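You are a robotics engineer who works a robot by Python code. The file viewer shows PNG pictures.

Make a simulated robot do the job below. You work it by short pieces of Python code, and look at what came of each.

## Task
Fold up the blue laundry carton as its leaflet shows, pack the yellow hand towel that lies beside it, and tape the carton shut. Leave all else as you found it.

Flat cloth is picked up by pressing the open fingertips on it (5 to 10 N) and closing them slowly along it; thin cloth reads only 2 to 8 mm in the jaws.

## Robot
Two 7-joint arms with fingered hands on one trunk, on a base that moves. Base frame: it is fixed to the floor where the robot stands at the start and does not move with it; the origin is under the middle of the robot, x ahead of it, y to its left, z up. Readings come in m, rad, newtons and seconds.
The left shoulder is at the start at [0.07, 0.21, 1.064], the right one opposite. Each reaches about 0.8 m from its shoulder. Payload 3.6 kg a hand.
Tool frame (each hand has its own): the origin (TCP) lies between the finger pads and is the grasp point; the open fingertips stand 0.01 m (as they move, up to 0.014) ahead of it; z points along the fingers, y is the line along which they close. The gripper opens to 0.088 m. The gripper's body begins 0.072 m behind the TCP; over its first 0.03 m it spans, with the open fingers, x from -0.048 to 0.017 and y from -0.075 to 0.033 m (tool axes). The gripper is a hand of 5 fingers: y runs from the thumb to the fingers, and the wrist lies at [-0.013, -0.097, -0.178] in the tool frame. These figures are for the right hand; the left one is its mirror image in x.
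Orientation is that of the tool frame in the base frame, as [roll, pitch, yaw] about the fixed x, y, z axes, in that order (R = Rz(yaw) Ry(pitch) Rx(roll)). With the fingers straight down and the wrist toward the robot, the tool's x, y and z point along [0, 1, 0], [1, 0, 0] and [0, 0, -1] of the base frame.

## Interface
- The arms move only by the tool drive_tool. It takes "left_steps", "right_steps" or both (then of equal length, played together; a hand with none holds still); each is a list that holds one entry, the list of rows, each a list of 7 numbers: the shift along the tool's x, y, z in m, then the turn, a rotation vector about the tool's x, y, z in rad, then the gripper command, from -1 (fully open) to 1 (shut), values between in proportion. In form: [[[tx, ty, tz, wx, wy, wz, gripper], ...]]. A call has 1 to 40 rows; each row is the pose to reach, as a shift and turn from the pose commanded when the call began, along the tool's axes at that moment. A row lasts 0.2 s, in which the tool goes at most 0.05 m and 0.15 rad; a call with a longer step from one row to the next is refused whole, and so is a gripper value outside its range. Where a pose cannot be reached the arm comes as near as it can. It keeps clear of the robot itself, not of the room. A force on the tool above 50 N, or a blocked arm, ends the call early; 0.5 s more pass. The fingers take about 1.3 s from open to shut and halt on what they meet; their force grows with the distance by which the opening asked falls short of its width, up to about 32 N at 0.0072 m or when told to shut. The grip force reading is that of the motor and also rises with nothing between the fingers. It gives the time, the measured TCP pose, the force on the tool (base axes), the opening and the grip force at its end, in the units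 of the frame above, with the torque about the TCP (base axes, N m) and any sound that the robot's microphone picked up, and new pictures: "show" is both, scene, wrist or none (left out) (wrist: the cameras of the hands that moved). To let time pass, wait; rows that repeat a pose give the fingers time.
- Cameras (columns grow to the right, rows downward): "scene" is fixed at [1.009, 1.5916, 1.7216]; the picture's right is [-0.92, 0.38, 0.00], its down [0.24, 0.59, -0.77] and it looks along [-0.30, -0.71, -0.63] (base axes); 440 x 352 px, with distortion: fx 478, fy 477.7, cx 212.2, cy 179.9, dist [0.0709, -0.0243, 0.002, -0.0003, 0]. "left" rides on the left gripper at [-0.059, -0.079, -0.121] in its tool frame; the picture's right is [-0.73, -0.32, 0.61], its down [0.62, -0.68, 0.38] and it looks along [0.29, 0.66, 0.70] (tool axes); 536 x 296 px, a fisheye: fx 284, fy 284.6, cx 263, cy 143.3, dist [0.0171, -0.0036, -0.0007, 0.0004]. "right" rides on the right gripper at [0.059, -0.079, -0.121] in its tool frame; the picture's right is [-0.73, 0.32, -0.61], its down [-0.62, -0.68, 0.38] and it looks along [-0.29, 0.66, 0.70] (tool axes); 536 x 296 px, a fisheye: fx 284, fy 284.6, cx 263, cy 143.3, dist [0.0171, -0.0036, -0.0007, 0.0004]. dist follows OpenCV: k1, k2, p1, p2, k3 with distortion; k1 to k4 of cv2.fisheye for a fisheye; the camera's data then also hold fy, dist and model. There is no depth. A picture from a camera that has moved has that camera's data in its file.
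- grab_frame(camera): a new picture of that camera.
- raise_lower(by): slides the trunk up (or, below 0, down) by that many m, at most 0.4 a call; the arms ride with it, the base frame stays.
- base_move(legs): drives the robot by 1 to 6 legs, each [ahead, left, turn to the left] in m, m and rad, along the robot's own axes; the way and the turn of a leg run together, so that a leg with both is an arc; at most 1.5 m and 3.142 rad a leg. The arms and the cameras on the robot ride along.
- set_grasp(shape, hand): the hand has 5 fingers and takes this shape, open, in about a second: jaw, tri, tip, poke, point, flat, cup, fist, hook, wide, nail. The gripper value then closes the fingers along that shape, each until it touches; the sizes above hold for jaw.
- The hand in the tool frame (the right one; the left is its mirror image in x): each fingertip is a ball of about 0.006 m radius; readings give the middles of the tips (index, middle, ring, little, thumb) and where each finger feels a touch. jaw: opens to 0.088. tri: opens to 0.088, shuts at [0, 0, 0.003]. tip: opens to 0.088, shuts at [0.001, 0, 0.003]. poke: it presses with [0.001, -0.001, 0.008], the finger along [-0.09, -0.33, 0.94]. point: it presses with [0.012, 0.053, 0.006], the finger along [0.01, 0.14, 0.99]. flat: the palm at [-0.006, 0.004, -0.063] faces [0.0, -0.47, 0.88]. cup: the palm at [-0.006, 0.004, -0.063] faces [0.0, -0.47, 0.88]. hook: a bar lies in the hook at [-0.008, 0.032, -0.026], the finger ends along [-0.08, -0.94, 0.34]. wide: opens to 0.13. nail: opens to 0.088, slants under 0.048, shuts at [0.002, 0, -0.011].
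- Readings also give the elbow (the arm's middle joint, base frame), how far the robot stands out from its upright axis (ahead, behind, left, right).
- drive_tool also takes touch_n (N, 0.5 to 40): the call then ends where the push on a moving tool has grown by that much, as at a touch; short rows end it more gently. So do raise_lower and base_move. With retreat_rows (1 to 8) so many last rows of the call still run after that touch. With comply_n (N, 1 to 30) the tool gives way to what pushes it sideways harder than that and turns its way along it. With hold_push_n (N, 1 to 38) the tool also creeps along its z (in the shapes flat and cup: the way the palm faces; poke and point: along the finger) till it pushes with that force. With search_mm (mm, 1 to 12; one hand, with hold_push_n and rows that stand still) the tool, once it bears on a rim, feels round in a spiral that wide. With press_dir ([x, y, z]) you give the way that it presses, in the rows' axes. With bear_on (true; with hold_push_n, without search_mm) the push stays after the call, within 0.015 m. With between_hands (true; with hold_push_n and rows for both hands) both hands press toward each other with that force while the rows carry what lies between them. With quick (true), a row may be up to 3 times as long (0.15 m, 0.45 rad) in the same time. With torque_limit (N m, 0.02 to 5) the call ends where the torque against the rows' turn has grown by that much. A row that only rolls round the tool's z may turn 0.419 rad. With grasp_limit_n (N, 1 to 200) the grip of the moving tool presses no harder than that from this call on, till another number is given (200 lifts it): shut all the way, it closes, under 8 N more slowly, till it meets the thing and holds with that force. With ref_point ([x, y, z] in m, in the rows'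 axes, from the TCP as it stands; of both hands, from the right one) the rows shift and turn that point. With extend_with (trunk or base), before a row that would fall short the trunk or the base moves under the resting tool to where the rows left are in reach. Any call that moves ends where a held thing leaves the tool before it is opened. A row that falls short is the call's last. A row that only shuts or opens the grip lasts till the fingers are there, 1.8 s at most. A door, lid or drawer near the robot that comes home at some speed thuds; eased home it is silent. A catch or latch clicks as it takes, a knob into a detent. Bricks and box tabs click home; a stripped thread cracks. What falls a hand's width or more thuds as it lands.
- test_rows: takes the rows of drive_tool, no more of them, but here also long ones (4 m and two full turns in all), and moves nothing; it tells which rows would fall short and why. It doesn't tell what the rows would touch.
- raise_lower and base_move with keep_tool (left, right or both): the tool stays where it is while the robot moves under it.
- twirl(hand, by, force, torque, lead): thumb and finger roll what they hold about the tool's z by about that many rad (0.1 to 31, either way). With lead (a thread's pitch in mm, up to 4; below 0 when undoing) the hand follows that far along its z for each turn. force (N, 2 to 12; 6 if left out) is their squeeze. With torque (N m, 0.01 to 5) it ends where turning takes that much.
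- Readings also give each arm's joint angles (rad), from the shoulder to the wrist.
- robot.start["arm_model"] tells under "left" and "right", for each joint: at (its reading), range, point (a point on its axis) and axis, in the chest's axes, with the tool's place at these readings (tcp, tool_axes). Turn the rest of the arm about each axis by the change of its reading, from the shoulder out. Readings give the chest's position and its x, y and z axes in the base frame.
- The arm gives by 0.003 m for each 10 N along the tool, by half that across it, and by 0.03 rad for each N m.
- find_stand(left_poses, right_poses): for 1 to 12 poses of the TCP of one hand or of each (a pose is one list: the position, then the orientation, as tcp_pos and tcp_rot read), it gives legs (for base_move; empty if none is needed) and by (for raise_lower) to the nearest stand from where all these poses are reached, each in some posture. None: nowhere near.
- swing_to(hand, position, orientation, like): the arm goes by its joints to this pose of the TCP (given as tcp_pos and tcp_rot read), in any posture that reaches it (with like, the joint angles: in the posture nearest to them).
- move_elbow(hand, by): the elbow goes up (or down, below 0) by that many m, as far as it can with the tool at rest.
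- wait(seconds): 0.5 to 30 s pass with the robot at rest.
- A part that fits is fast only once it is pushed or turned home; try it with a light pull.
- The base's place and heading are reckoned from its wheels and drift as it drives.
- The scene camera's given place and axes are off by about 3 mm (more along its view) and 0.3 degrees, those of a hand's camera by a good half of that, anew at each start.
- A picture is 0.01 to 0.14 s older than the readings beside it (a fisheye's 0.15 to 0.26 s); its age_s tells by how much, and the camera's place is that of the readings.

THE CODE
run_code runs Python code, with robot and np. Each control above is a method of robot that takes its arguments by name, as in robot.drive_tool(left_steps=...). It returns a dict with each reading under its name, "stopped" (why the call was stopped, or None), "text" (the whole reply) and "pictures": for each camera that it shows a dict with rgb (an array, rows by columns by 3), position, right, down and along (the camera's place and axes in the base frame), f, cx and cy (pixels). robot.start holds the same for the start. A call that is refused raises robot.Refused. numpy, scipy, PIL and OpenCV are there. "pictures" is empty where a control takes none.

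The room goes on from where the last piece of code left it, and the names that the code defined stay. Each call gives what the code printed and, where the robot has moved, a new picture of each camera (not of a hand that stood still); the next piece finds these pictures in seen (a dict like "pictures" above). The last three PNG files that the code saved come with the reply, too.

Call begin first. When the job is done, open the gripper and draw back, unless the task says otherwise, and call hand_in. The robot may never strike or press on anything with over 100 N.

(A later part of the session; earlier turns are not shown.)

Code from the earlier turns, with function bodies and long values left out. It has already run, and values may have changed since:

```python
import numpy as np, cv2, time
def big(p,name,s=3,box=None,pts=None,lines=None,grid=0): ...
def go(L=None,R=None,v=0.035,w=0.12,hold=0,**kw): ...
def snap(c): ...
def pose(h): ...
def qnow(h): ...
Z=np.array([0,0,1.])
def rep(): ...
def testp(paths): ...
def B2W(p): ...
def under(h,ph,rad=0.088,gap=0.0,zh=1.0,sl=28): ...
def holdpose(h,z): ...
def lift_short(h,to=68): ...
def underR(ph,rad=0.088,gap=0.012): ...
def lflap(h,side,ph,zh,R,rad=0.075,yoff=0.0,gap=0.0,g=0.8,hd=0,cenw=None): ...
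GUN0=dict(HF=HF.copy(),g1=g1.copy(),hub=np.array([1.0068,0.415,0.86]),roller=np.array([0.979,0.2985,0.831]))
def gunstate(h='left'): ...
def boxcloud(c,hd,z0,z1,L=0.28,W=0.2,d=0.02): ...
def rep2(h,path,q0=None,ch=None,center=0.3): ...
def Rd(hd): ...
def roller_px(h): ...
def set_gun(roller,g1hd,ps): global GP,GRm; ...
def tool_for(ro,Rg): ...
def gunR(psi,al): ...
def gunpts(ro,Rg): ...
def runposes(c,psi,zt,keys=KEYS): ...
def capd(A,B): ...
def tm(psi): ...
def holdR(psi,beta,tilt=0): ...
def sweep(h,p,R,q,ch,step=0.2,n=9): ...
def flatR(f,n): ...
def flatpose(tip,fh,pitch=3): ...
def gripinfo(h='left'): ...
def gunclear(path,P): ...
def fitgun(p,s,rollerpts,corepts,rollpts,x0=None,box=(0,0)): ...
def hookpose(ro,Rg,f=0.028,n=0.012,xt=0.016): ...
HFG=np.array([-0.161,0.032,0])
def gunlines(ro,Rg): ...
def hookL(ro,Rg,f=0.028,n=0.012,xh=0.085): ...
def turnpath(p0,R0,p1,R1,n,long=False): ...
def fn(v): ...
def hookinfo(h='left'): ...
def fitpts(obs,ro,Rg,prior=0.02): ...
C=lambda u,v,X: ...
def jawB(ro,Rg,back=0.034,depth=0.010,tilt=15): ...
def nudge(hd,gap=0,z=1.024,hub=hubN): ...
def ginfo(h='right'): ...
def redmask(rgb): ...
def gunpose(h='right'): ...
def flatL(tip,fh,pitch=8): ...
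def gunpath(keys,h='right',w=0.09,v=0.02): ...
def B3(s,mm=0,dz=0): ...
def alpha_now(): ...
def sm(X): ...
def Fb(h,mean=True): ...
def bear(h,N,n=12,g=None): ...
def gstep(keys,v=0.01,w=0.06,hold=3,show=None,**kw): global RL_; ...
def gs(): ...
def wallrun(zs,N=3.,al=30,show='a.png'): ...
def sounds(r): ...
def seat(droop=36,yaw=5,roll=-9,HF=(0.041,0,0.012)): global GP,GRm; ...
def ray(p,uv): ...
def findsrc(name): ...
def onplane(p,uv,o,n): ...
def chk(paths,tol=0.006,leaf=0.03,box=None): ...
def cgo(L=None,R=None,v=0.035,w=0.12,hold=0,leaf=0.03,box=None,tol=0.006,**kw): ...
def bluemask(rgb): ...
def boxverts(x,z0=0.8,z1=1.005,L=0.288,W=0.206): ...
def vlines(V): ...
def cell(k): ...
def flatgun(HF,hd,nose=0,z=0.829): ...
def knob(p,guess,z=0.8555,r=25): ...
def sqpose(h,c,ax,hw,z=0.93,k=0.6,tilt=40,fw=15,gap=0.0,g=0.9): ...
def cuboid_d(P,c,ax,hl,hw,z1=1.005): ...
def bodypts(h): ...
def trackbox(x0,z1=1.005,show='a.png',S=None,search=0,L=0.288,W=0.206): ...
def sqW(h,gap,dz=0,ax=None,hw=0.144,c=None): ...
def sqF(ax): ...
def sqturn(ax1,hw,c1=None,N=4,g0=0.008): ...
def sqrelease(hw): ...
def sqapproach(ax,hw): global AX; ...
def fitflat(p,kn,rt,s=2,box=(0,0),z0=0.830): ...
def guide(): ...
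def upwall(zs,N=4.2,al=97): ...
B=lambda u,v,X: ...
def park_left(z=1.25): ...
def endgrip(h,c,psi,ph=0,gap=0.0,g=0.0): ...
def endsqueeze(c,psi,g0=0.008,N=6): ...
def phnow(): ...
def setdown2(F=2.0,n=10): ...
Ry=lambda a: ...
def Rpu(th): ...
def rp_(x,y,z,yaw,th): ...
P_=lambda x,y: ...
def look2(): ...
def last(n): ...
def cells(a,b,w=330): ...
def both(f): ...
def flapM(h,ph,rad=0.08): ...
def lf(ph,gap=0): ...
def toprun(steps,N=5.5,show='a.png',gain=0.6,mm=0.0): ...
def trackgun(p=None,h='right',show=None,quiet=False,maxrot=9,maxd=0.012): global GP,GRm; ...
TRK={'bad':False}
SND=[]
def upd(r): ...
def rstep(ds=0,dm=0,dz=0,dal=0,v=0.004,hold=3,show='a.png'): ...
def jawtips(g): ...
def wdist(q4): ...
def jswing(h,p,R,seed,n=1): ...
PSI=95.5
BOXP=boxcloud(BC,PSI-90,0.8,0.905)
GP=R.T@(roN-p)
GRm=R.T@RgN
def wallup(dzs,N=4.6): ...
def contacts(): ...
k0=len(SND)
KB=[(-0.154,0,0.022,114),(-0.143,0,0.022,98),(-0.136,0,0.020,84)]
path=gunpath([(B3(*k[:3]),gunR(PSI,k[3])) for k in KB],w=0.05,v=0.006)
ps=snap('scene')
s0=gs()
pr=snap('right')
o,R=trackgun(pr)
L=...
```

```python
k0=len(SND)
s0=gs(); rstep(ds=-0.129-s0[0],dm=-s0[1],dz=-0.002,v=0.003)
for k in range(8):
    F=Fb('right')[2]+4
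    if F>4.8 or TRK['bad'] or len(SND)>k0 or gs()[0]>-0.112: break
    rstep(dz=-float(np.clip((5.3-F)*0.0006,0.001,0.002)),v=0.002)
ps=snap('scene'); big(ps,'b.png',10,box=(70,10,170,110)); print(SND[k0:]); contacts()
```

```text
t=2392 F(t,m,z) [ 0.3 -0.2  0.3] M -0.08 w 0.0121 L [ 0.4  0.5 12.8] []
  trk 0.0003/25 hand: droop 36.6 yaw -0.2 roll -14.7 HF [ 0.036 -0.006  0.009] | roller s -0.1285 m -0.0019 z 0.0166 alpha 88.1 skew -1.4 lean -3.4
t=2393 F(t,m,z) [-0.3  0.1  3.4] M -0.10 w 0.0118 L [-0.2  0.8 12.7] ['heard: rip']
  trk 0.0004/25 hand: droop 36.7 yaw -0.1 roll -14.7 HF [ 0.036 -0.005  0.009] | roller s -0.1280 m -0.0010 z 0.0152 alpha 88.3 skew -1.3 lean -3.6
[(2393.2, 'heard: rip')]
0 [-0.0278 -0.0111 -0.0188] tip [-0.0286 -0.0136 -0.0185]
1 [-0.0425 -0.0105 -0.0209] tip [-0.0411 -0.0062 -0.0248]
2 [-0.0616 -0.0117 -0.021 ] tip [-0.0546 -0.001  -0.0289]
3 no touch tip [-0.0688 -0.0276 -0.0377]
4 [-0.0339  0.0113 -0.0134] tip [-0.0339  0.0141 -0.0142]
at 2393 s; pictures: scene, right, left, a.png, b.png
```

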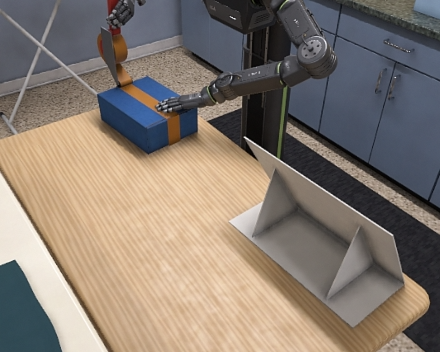

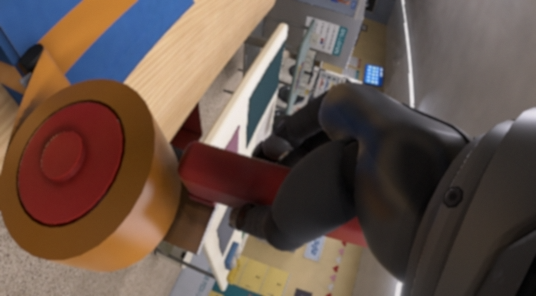

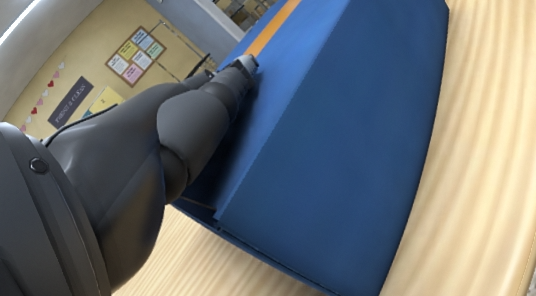

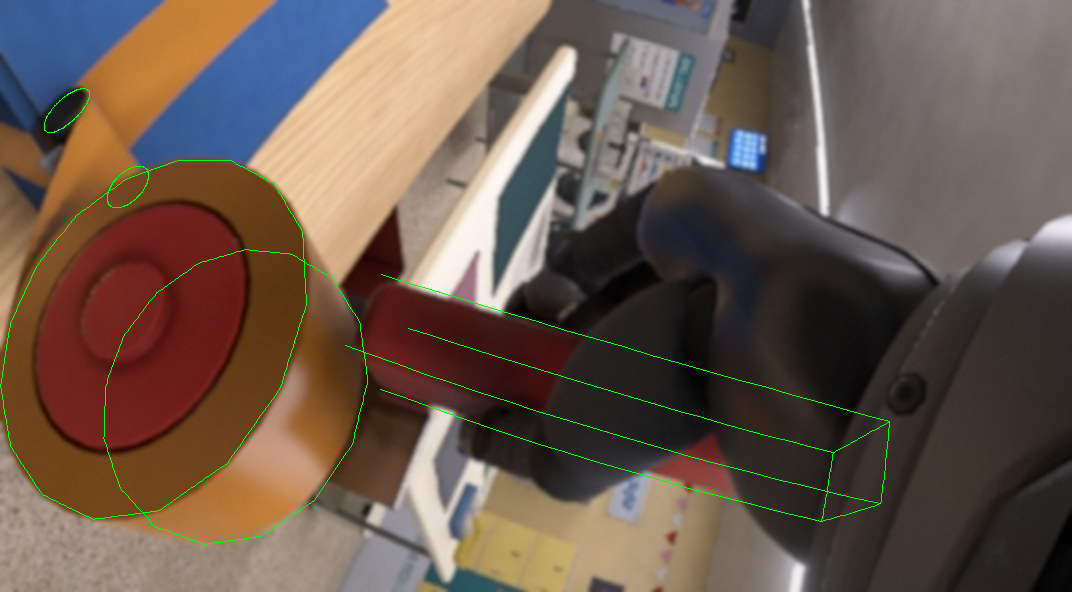

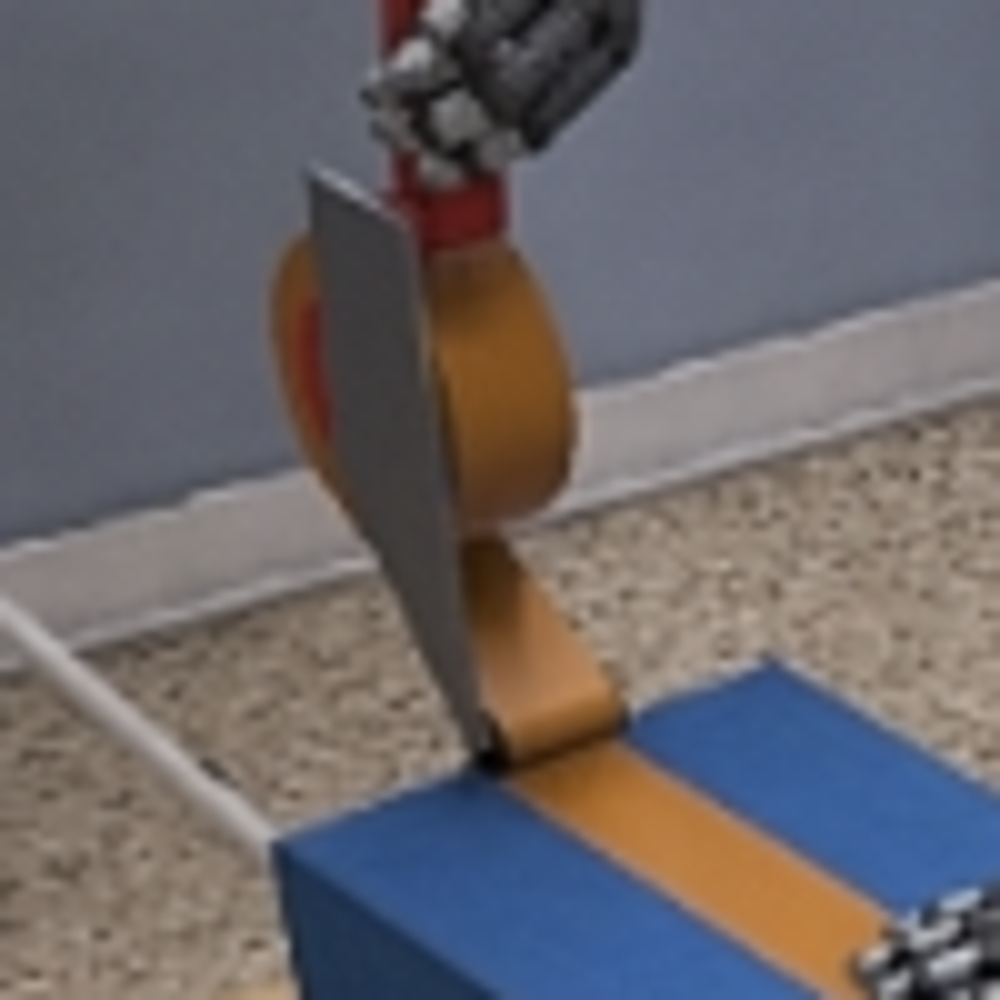

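```python
k0=len(SND)
for k in range(6):
    p,R=pose('right'); t,m=tm(PSI); F=Fb('right')[2]+4; dz=float(np.clip((F-4.6)*0.0005,-0.0012,0.0012))
    if not testp({'right':[(p+0.011*t+dz*Z,R,1)]}): break
    rstep(ds=0.011,dz=dz,v=0.004)
    if TRK['bad'] or (GP+GRm@HFG)[0]>0.056: break
print(qnow('right').round(2),SND[k0:]); contacts()
cells(374,377)
```

```text
1 rows: every row is in reach
t=2395 F(t,m,z) [-0.6  0.2  6.6] M -0.11 w 0.0119 L [-0.1  0.7 11.8] ['heard: rip']
  trk 0.0005/25 hand: droop 36.0 yaw -0.5 roll -14.7 HF [ 0.037 -0.004  0.007] | roller s -0.1163 m -0.0063 z 0.0155 alpha 88.1 skew -1.3 lean -2.7
1 rows: every row is in reach
t=2397 F(t,m,z) [-0.3  0.   3.9] M -0.12 w 0.0119 L [-0.1  0.2 11.7] []
  trk 0.0003/25 hand: droop 35.5 yaw -0.6 roll -14.6 HF [ 0.035 -0.005  0.008] | roller s -0.1050 m -0.0056 z 0.0163 alpha 88.1 skew -1.3 lean -2.3
1 rows: every row is in reach
t=2398 F(t,m,z) [-0.3  0.2  6.6] M -0.08 w 0.0118 L [-0.4  1.  11.3] ['heard: rip']
  trk 0.0004/25 hand: droop 35.5 yaw -0.2 roll -14.6 HF [ 0.036 -0.004  0.008] | roller s -0.0932 m -0.0049 z 0.0158 alpha 88.5 skew -1.2 lean -2.3
1 rows: every row is in reach
t=2400 F(t,m,z) [-0.7  0.2  4.8] M -0.13 w 0.0118 L [-0.2  0.7 12.8] []
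  trk 0.0006/25 hand: droop 35.0 yaw -0.6 roll -14.7 HF [ 0.036 -0.002  0.008] | roller s -0.0807 m -0.0072 z 0.0152 alpha 88.3 skew -1.2 lean -1.5
1 rows: every row is in reach
t=2402 F(t,m,z) [-0.3  0.   3.8] M -0.09 w 0.0118 L [ 0.4 -0.1 11.4] []
  trk 0.0003/26 hand: droop 34.6 yaw -0.4 roll -14.0 HF [ 0.036 -0.004  0.011] | roller s -0.0703 m -0.0045 z 0.0153 alpha 88.4 skew -0.6 lean -1.4
1 rows: every row is in reach
t=2404 F(t,m,z) [-0.3 -0.2  3.6] M -0.09 w 0.0118 L [-0.8  0.9 12.7] ['heard: rip']
  trk 0.0004/27 hand: droop 34.6 yaw -0.3 roll -13.8 HF [ 0.037 -0.002  0.012] | roller s -0.0594 m -0.0065 z 0.0132 alpha 88.5 skew -0.4 lean -1.4
[ 1.78  0.71 -1.67  2.28  0.62 -1.    0.14] [(2395.0, 'heard: rip'), (2398.2, 'heard: rip'), (2403.7, 'heard: rip')]
0 [-0.0317 -0.0088 -0.0145] tip [-0.0317 -0.012  -0.0147]
1 [-0.0451 -0.0095 -0.0161] tip [-0.0436 -0.0053 -0.0206]
2 [-0.0644 -0.0107 -0.0166] tip [-0.058   0.0003 -0.0242]
3 no touch tip [-0.0724 -0.0265 -0.0321]
4 [-0.0361  0.0117 -0.0091] tip [-0.0359  0.0153 -0.0094]
##### 374
rstep(dz=0.005,dal=3)
k0=len(SND)
for ds,dz,dal in [(0.008,0.002,12),(0.010,0.0,12),(0.010,0.0,10),(0.010,0.0,8)]:
    rstep(ds=ds,dz=dz,dal=dal,v=0.004); o,R=gunpose(); G=gunpts(o,R); print('    gun-box',gunclear([(*pose('right'),1)],BOXP))
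    if len(SND)>k0 or TRK['bad'] or (GP+GRm@HFG)[0]>0.057: break
ps=snap('scene'); big(ps,'b.png',10,box=(70,10,170,110)); print(qnow('right').round(2))
##### 375
k0=len(SND)
rstep(ds=-0.008,dz=0.008,dal=-6)
for ds,dz,dal in [(0.0,0.012,0),(0.005,0.012,0),(0.005,0.012,-3),(0.005,0.015,-3),(0.005,0.015,-3),(0.005,0.02,-3)]:
    if len(SND)>k0 or TRK['bad'] or (GP+GRm@HFG)[0]>0.057: break
    rstep(ds=ds,dz=dz,dal=dal,v=0.005)
ps=snap('scene'); big(ps,'b.png',10,box=(70,10,170,110)); print(qnow('right').round(2))
##### 376
p,R=pose('left'); go(L=[(p+0.03*Z,R,-1)],v=0.008,quiet=True)
park_left(1.25); shape('left','jaw'); trackgun()
ch=chest_at(0.18,0.53,0,1.36)
for hd in (45,55,70,85,100,120):
    roF,RgF=flatgun([0.80,0.42],hd,12,0.86); pT,RT_=tool_for(roF,RgF); Q=iks('right',pT,RT_,ch,n=6)
    print(hd,[(round(margin('right',q),2),q.round(1).tolist(),float(clear('right',q,ch)),float(clear('right',q,ch,BOXP))) for q in Q[:2]])
print(qnow('right').round(2))
at 2404 s; pictures: scene, right, a.png
```

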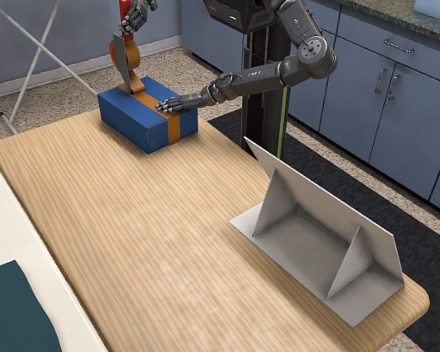

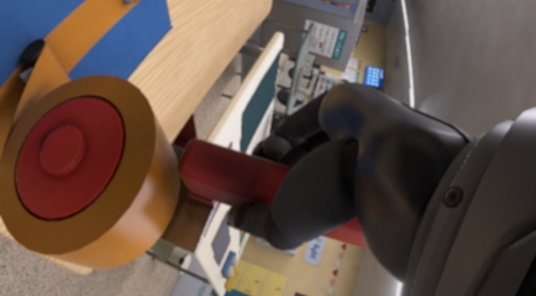

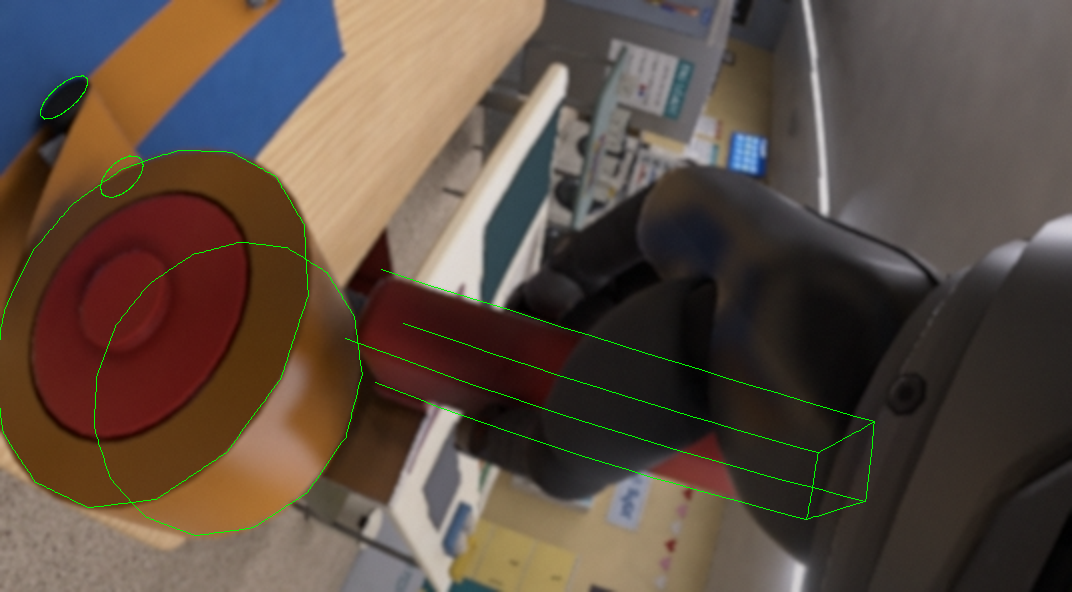

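```python
k0=len(SND)
p,R=pose('right'); path=[(p+d*Z,R,1) for d in np.arange(0.01,0.13,0.01)]; rep2('right',path); ok=testp({'right':path})
if ok:
  for ds,dz in [(0,0.008),(0.0,0.016),(0.0,0.02),(0.0,0.02),(0.0,0.02),(0.0,0.015),(0.0,0.015)]:
    if len(SND)>k0 or TRK['bad'] or (GP+GRm@HFG)[0]>0.057: break
    rstep(ds=ds,dz=dz,v=0.006)
ps=snap('scene'); big(ps,'b.png',8,box=(70,0,190,120)); print(qnow('right').round(2),SND[k0:])
```

```text
right err 0.000 0.000 marg 0.23 leaf 0.581 box 0.220 qend [ 2.04  0.71 -1.54  2.16  1.07 -1.01 -0.06]
12 rows: every row is in reach
t=2405 F(t,m,z) [-0.1  0.1 -0.2] M -0.11 w 0.0119 L [-0.7  0.4 12.1] []
  trk 0.0004/27 hand: droop 35.1 yaw 1.1 roll -12.1 HF [ 0.039 -0.002  0.011] | roller s -0.0542 m -0.0023 z 0.0191 alpha 89.7 skew 1.3 lean -2.2
t=2407 F(t,m,z) [ 0.  -0.3 -0.1] M -0.06 w 0.0118 L [-0.4  0.3 12.4] []
  trk 0.0004/27 hand: droop 35.5 yaw 1.1 roll -12.1 HF [ 0.037 -0.001  0.01 ] | roller s -0.0546 m -0.0012 z 0.0380 alpha 89.6 skew 1.4 lean -2.6
t=2410 F(t,m,z) [ 0.   0.  -0.1] M -0.14 w 0.0118 L [-0.2  0.1 11.8] []
  trk 0.0004/27 hand: droop 35.6 yaw 0.5 roll -13.2 HF [ 0.038 -0.002  0.011] | roller s -0.0574 m -0.0029 z 0.0566 alpha 89.0 skew 0.3 lean -2.6
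t=2412 F(t,m,z) [-0.1  0.1 -0.2] M -0.09 w 0.0118 L [-0.3  0.  13.4] []
  trk 0.0005/27 hand: droop 35.7 yaw 0.3 roll -13.3 HF [ 0.039 -0.001  0.012] | roller s -0.0579 m -0.0018 z 0.0764 alpha 88.8 skew 0.2 lean -2.6
t=2414 F(t,m,z) [-0.4  0.3  0.2] M -0.08 w 0.0118 L [ 0.1 -0.7 11.4] []
  trk 0.0006/27 hand: droop 36.0 yaw 0.5 roll -13.1 HF [ 0.038 -0.     0.009] | roller s -0.0569 m -0.0022 z 0.0992 alpha 89.0 skew 0.3 lean -2.9
t=2416 F(t,m,z) [ 0.   0.  -0.3] M -0.14 w 0.0119 L [-0.1  0.  12.3] ['heard: snap']
  trk 0.0003/27 hand: droop 36.1 yaw 0.4 roll -12.6 HF [ 0.037 -0.002  0.011] | roller s -0.0588 m -0.0000 z 0.1142 alpha 88.8 skew 0.8 lean -3.0
[ 2.02  0.7  -1.58  2.18  1.   -0.99 -0.01] [(2416.1, 'heard: snap')]
at 2416 s; pictures: scene, right, left, a.png, b.png
```

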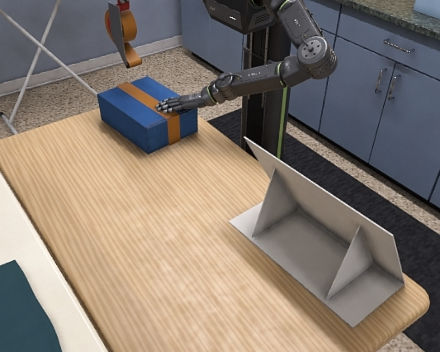

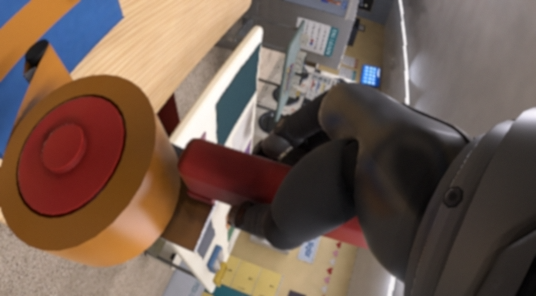

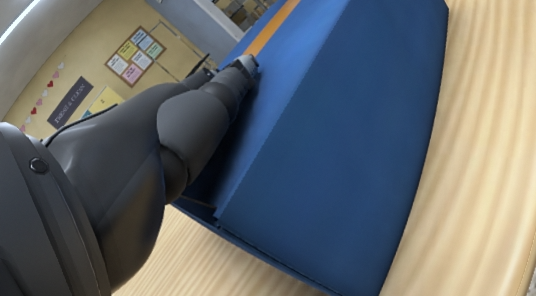

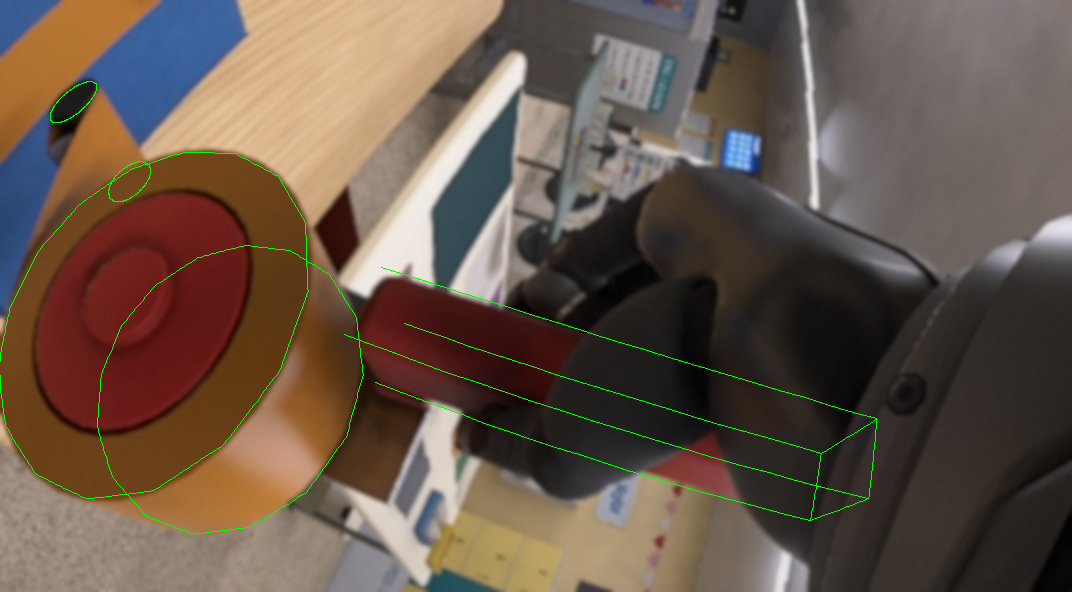

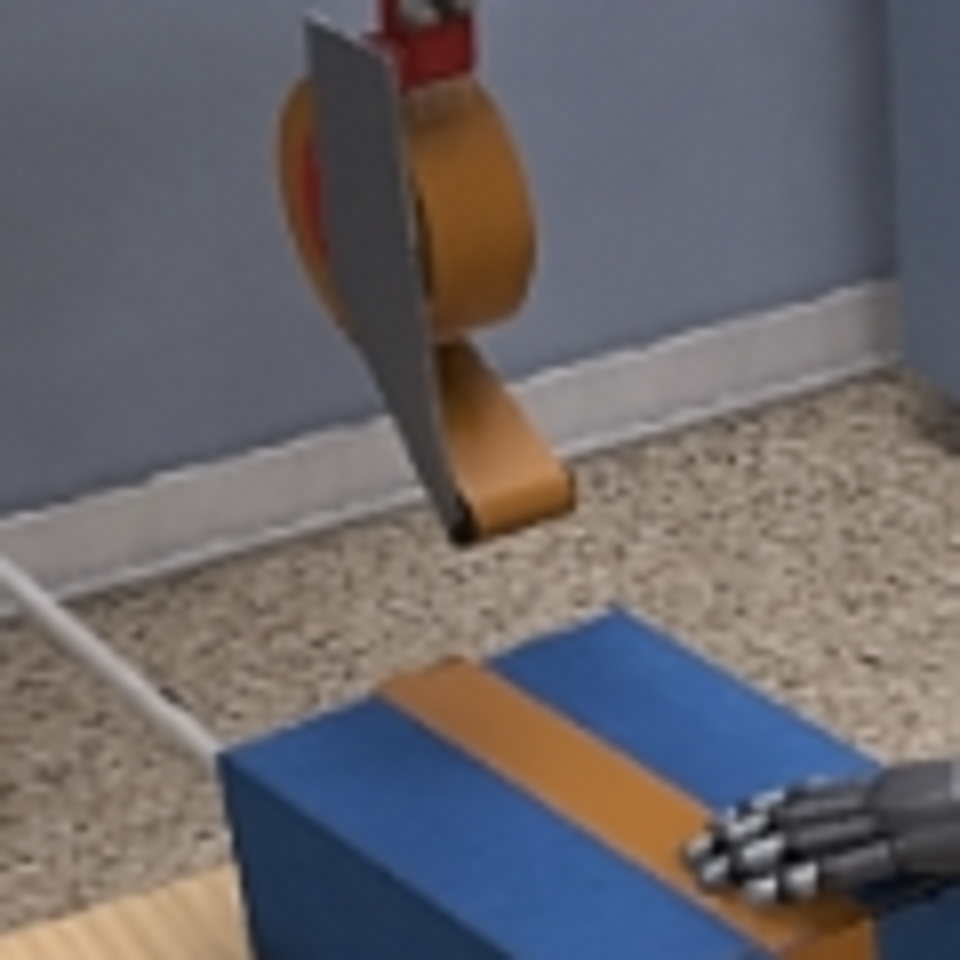

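```python
p,R=pose('left'); go(L=[(p+0.03*Z,R,-1)],v=0.008,quiet=True)
print(Fb('left',False))
KB=[(-0.16,0,0.10,92),(-0.25,0,0.07,100),(-0.27,0.0,0.03,108)]
path=gunpath([(B3(*k[:3]),gunR(PSI,k[3])) for k in KB],w=0.05,v=0.012); rep2('right',path); print(gunclear(path,BOXP))
if testp({'right':path}):
  for k in KB:
    gstep([k],v=0.012,w=0.05,show='a.png')
    if TRK['bad']: break
pr=snap('right'); big(pr,'b.png',4,box=(0,0,268,200))
```

```text
[-0.  -0.5 -0.1]
right err 0.000 0.000 marg 0.31 leaf 0.612 box 0.289 qend [ 0.43  1.31 -0.24  1.95  1.89 -0.65 -1.37]
0.099
22 rows: every row is in reach
t=2421 F(t,m,z) [-0.1 -0.4  0. ] M -0.09 w 0.0116 L [-0.2  0.  -0.3] []
  trk 0.0005/27 hand: droop 36.6 yaw 0.5 roll -13.0 HF [ 0.038 -0.001  0.011] | roller s -0.1601 m 0.0007 z 0.1003 alpha 92.0 skew -0.5 lean -0.9
t=2424 F(t,m,z) [-0.1  0.  -0.2] M -0.06 w 0.0115 L [ 0.   0.  -0.2] []
  trk 0.0005/27 hand: droop 35.8 yaw -0.6 roll -13.6 HF [ 0.038 -0.003  0.008] | roller s -0.2523 m -0.0069 z 0.0691 alpha 99.2 skew -0.8 lean 1.3
t=2426 F(t,m,z) [-0.2  0.2 -0.5] M 0.03 w 0.0116 L [ 0.1 -0.2  0.2] []
  trk 0.0004/27 hand: droop 35.7 yaw -1.3 roll -13.8 HF [ 0.037 -0.003  0.009] | roller s -0.2726 m -0.0009 z 0.0272 alpha 107.1 skew -0.0 lean 0.3
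at 2426 s; pictures: scene, right, left, a.png, b.png
```

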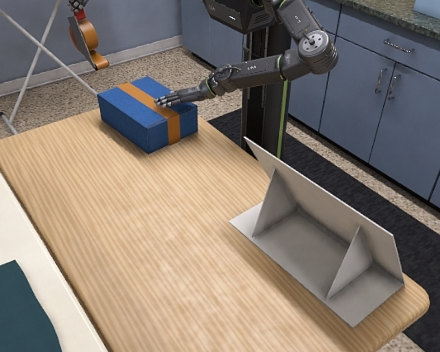

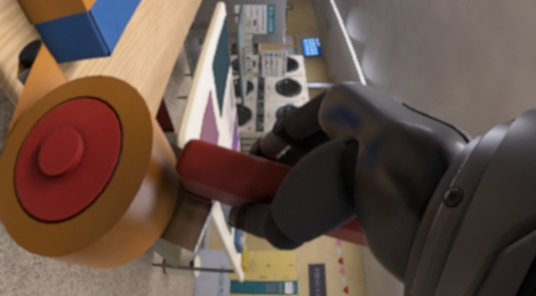

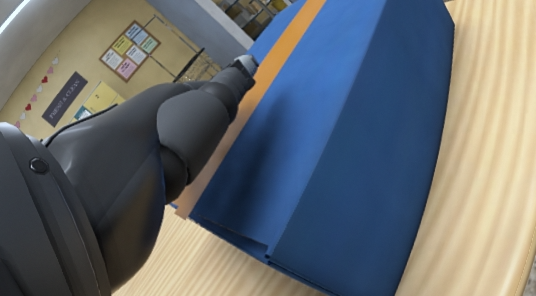

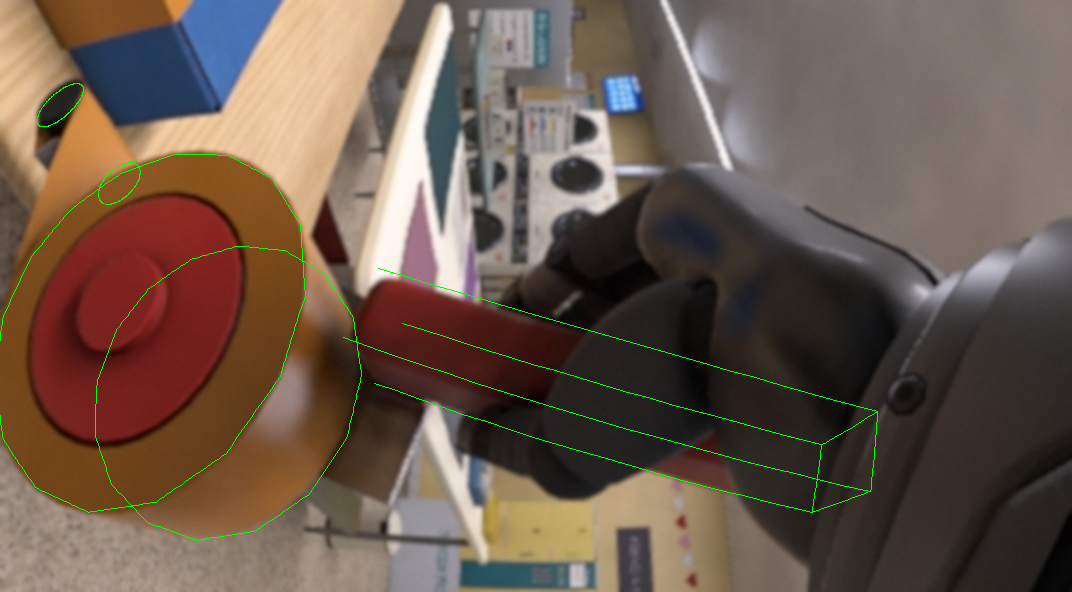

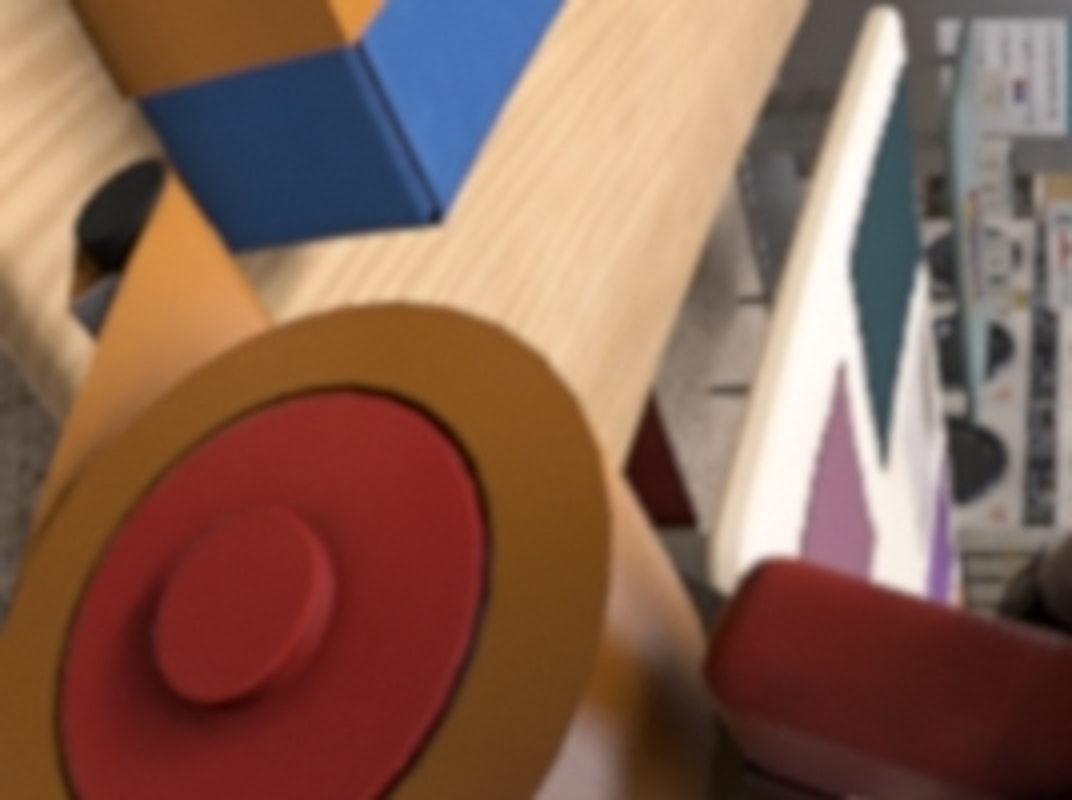

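```python
import os,glob
print(sorted(glob.glob('*.png'))[:60])
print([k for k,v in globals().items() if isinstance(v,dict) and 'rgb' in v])
cells(377,384)
```

```text
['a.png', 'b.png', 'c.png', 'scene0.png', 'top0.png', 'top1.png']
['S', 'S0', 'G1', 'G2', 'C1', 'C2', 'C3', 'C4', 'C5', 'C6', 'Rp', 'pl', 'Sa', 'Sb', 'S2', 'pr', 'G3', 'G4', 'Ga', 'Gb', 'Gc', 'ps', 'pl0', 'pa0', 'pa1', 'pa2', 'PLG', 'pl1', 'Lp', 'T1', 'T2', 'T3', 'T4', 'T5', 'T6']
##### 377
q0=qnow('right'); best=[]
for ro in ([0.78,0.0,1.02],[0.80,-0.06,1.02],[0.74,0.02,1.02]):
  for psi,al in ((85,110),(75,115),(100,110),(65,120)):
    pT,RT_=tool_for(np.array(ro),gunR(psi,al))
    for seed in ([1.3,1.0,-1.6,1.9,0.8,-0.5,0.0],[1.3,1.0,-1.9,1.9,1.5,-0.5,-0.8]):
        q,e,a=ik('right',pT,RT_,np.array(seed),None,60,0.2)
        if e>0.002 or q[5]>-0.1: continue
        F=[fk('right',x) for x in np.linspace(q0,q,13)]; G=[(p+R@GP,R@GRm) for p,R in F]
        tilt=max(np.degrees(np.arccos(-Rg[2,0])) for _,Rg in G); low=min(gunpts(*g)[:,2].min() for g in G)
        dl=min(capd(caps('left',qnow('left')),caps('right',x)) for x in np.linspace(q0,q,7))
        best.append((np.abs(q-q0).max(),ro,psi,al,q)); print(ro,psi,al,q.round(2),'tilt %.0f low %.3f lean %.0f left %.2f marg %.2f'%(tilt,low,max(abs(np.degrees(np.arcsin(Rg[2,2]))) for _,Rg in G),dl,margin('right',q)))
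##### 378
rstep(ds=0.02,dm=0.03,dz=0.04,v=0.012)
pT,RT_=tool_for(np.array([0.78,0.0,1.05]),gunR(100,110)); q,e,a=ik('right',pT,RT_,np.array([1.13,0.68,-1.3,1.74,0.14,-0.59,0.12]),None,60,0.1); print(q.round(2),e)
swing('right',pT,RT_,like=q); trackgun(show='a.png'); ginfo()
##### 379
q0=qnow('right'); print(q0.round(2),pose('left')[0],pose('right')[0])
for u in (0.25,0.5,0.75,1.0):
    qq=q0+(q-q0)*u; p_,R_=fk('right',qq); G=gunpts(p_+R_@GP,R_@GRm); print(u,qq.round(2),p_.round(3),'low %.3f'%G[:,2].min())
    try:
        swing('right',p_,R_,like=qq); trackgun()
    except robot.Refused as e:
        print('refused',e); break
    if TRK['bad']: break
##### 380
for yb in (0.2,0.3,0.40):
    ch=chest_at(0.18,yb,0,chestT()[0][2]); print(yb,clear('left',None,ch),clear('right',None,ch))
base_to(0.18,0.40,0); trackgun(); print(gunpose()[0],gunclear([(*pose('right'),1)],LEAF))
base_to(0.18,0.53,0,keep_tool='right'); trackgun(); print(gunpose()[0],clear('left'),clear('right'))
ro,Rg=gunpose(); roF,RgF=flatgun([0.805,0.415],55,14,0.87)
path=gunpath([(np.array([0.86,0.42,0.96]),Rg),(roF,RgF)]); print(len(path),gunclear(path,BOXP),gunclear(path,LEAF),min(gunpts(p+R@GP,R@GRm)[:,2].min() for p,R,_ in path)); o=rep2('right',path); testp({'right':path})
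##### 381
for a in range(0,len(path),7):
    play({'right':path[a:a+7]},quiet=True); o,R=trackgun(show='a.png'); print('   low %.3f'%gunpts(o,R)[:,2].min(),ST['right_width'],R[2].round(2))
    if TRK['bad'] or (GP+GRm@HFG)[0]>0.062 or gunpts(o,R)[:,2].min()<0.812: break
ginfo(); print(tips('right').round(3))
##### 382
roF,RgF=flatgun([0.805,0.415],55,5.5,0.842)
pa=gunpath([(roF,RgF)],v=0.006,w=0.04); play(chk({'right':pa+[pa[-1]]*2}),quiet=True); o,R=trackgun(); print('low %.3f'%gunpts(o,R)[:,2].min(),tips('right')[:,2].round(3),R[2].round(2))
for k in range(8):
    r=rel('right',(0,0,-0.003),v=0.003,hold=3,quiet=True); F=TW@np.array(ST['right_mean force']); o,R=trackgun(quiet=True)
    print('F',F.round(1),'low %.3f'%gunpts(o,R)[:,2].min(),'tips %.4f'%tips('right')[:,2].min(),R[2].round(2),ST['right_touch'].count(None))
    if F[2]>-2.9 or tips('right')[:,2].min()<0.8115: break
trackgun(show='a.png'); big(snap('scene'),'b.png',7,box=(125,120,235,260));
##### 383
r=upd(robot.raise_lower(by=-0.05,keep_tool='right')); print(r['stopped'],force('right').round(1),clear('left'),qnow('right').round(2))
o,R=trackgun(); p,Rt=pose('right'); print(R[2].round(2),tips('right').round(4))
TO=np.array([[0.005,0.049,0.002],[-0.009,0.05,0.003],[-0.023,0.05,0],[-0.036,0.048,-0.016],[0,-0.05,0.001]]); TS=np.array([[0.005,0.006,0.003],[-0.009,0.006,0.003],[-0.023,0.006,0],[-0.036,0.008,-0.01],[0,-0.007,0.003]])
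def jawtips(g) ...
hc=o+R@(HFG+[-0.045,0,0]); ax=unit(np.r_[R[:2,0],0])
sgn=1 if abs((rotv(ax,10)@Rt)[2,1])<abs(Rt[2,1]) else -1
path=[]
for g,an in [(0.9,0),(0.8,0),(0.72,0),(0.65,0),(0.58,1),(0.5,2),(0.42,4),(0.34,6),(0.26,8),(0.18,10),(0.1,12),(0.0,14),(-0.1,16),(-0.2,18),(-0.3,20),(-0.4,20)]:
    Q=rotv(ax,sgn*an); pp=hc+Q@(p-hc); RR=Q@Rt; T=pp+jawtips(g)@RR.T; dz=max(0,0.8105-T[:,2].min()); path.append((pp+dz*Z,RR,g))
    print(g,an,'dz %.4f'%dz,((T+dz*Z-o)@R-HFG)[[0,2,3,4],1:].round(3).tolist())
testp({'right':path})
at 2426 s; pictures: none, as the robot has not moved
```

```python
import linecache
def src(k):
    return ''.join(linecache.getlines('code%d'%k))
hits=[k for k in range(1,420) if 'GUN0' in src(k)]; print(hits)
hits=[k for k in range(1,420) if "'wide'" in src(k)]; print(hits)
print(GUN0)
for n in ['flatgun','fitflat','jawB','gunpts','gunlines','gunclear','park_left','base_to','clear','rep2','follow','iks','jswing','swing','lookR']:
    last(n)
```

```text
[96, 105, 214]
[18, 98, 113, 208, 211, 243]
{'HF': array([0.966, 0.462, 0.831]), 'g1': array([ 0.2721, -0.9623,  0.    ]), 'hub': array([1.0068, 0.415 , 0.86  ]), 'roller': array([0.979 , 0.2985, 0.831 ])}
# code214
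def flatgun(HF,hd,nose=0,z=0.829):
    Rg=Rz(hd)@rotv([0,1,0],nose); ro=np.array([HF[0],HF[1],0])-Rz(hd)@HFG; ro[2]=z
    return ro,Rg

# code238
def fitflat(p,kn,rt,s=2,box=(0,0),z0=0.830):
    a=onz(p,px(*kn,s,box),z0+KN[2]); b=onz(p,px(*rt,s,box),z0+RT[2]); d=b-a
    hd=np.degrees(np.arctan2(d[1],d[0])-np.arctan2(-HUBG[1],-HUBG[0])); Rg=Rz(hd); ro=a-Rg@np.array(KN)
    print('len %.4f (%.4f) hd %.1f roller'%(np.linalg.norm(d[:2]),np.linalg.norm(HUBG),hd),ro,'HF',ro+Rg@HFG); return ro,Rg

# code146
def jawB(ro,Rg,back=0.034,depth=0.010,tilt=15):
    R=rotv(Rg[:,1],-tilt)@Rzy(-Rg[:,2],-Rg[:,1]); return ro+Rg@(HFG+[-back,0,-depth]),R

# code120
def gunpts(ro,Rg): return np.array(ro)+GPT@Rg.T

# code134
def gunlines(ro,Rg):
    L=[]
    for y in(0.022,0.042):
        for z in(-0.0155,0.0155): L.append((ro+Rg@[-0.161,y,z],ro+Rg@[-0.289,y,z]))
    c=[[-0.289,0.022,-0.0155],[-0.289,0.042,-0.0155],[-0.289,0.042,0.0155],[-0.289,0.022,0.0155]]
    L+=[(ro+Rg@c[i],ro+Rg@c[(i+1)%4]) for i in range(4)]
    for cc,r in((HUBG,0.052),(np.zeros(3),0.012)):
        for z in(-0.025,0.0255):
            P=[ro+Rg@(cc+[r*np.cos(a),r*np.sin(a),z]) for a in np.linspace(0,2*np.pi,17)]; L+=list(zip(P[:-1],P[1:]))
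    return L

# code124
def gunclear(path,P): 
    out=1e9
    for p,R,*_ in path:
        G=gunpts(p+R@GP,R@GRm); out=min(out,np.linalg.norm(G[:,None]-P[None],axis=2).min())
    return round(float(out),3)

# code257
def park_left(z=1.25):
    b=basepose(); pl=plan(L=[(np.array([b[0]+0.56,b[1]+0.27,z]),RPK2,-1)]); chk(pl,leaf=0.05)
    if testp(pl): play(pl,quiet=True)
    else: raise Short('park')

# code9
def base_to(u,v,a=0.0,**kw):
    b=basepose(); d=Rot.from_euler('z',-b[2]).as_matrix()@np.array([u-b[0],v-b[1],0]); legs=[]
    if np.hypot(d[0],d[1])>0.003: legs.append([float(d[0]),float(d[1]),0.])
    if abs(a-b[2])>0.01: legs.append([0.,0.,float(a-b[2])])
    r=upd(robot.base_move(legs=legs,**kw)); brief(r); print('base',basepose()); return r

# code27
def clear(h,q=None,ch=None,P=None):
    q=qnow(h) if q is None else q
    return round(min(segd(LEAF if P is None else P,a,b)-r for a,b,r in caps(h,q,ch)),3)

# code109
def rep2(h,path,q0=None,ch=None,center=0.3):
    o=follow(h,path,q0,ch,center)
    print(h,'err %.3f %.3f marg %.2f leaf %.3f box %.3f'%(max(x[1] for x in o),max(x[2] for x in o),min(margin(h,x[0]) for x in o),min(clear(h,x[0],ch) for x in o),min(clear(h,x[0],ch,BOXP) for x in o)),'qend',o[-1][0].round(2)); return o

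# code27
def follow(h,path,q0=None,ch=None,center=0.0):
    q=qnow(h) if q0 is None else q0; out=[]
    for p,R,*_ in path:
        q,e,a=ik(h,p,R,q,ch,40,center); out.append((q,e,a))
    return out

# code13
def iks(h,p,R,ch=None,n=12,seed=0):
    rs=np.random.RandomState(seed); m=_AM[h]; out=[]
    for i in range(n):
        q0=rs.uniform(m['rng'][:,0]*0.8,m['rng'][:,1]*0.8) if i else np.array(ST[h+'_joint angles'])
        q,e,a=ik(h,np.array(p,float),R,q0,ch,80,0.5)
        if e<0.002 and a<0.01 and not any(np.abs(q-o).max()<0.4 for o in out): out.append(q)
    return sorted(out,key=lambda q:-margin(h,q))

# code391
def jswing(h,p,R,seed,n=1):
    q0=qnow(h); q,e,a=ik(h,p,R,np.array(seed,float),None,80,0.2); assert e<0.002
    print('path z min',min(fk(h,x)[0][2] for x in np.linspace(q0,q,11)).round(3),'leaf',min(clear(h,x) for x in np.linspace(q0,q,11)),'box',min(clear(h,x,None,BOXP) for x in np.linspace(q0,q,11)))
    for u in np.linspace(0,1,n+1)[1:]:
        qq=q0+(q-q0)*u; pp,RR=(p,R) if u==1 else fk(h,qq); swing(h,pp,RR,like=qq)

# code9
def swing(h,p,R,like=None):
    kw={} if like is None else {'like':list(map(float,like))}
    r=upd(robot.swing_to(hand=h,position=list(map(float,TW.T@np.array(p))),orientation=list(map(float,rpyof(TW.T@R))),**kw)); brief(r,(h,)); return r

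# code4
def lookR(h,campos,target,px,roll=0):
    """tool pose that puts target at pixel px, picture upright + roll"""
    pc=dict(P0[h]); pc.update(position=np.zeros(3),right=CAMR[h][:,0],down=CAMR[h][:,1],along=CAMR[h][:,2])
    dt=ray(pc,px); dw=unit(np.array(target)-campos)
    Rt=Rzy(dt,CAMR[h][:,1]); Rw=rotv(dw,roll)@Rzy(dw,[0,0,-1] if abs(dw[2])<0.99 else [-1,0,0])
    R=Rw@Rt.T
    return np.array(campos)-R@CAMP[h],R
at 2426 s; pictures: none, as the robot has not moved
```

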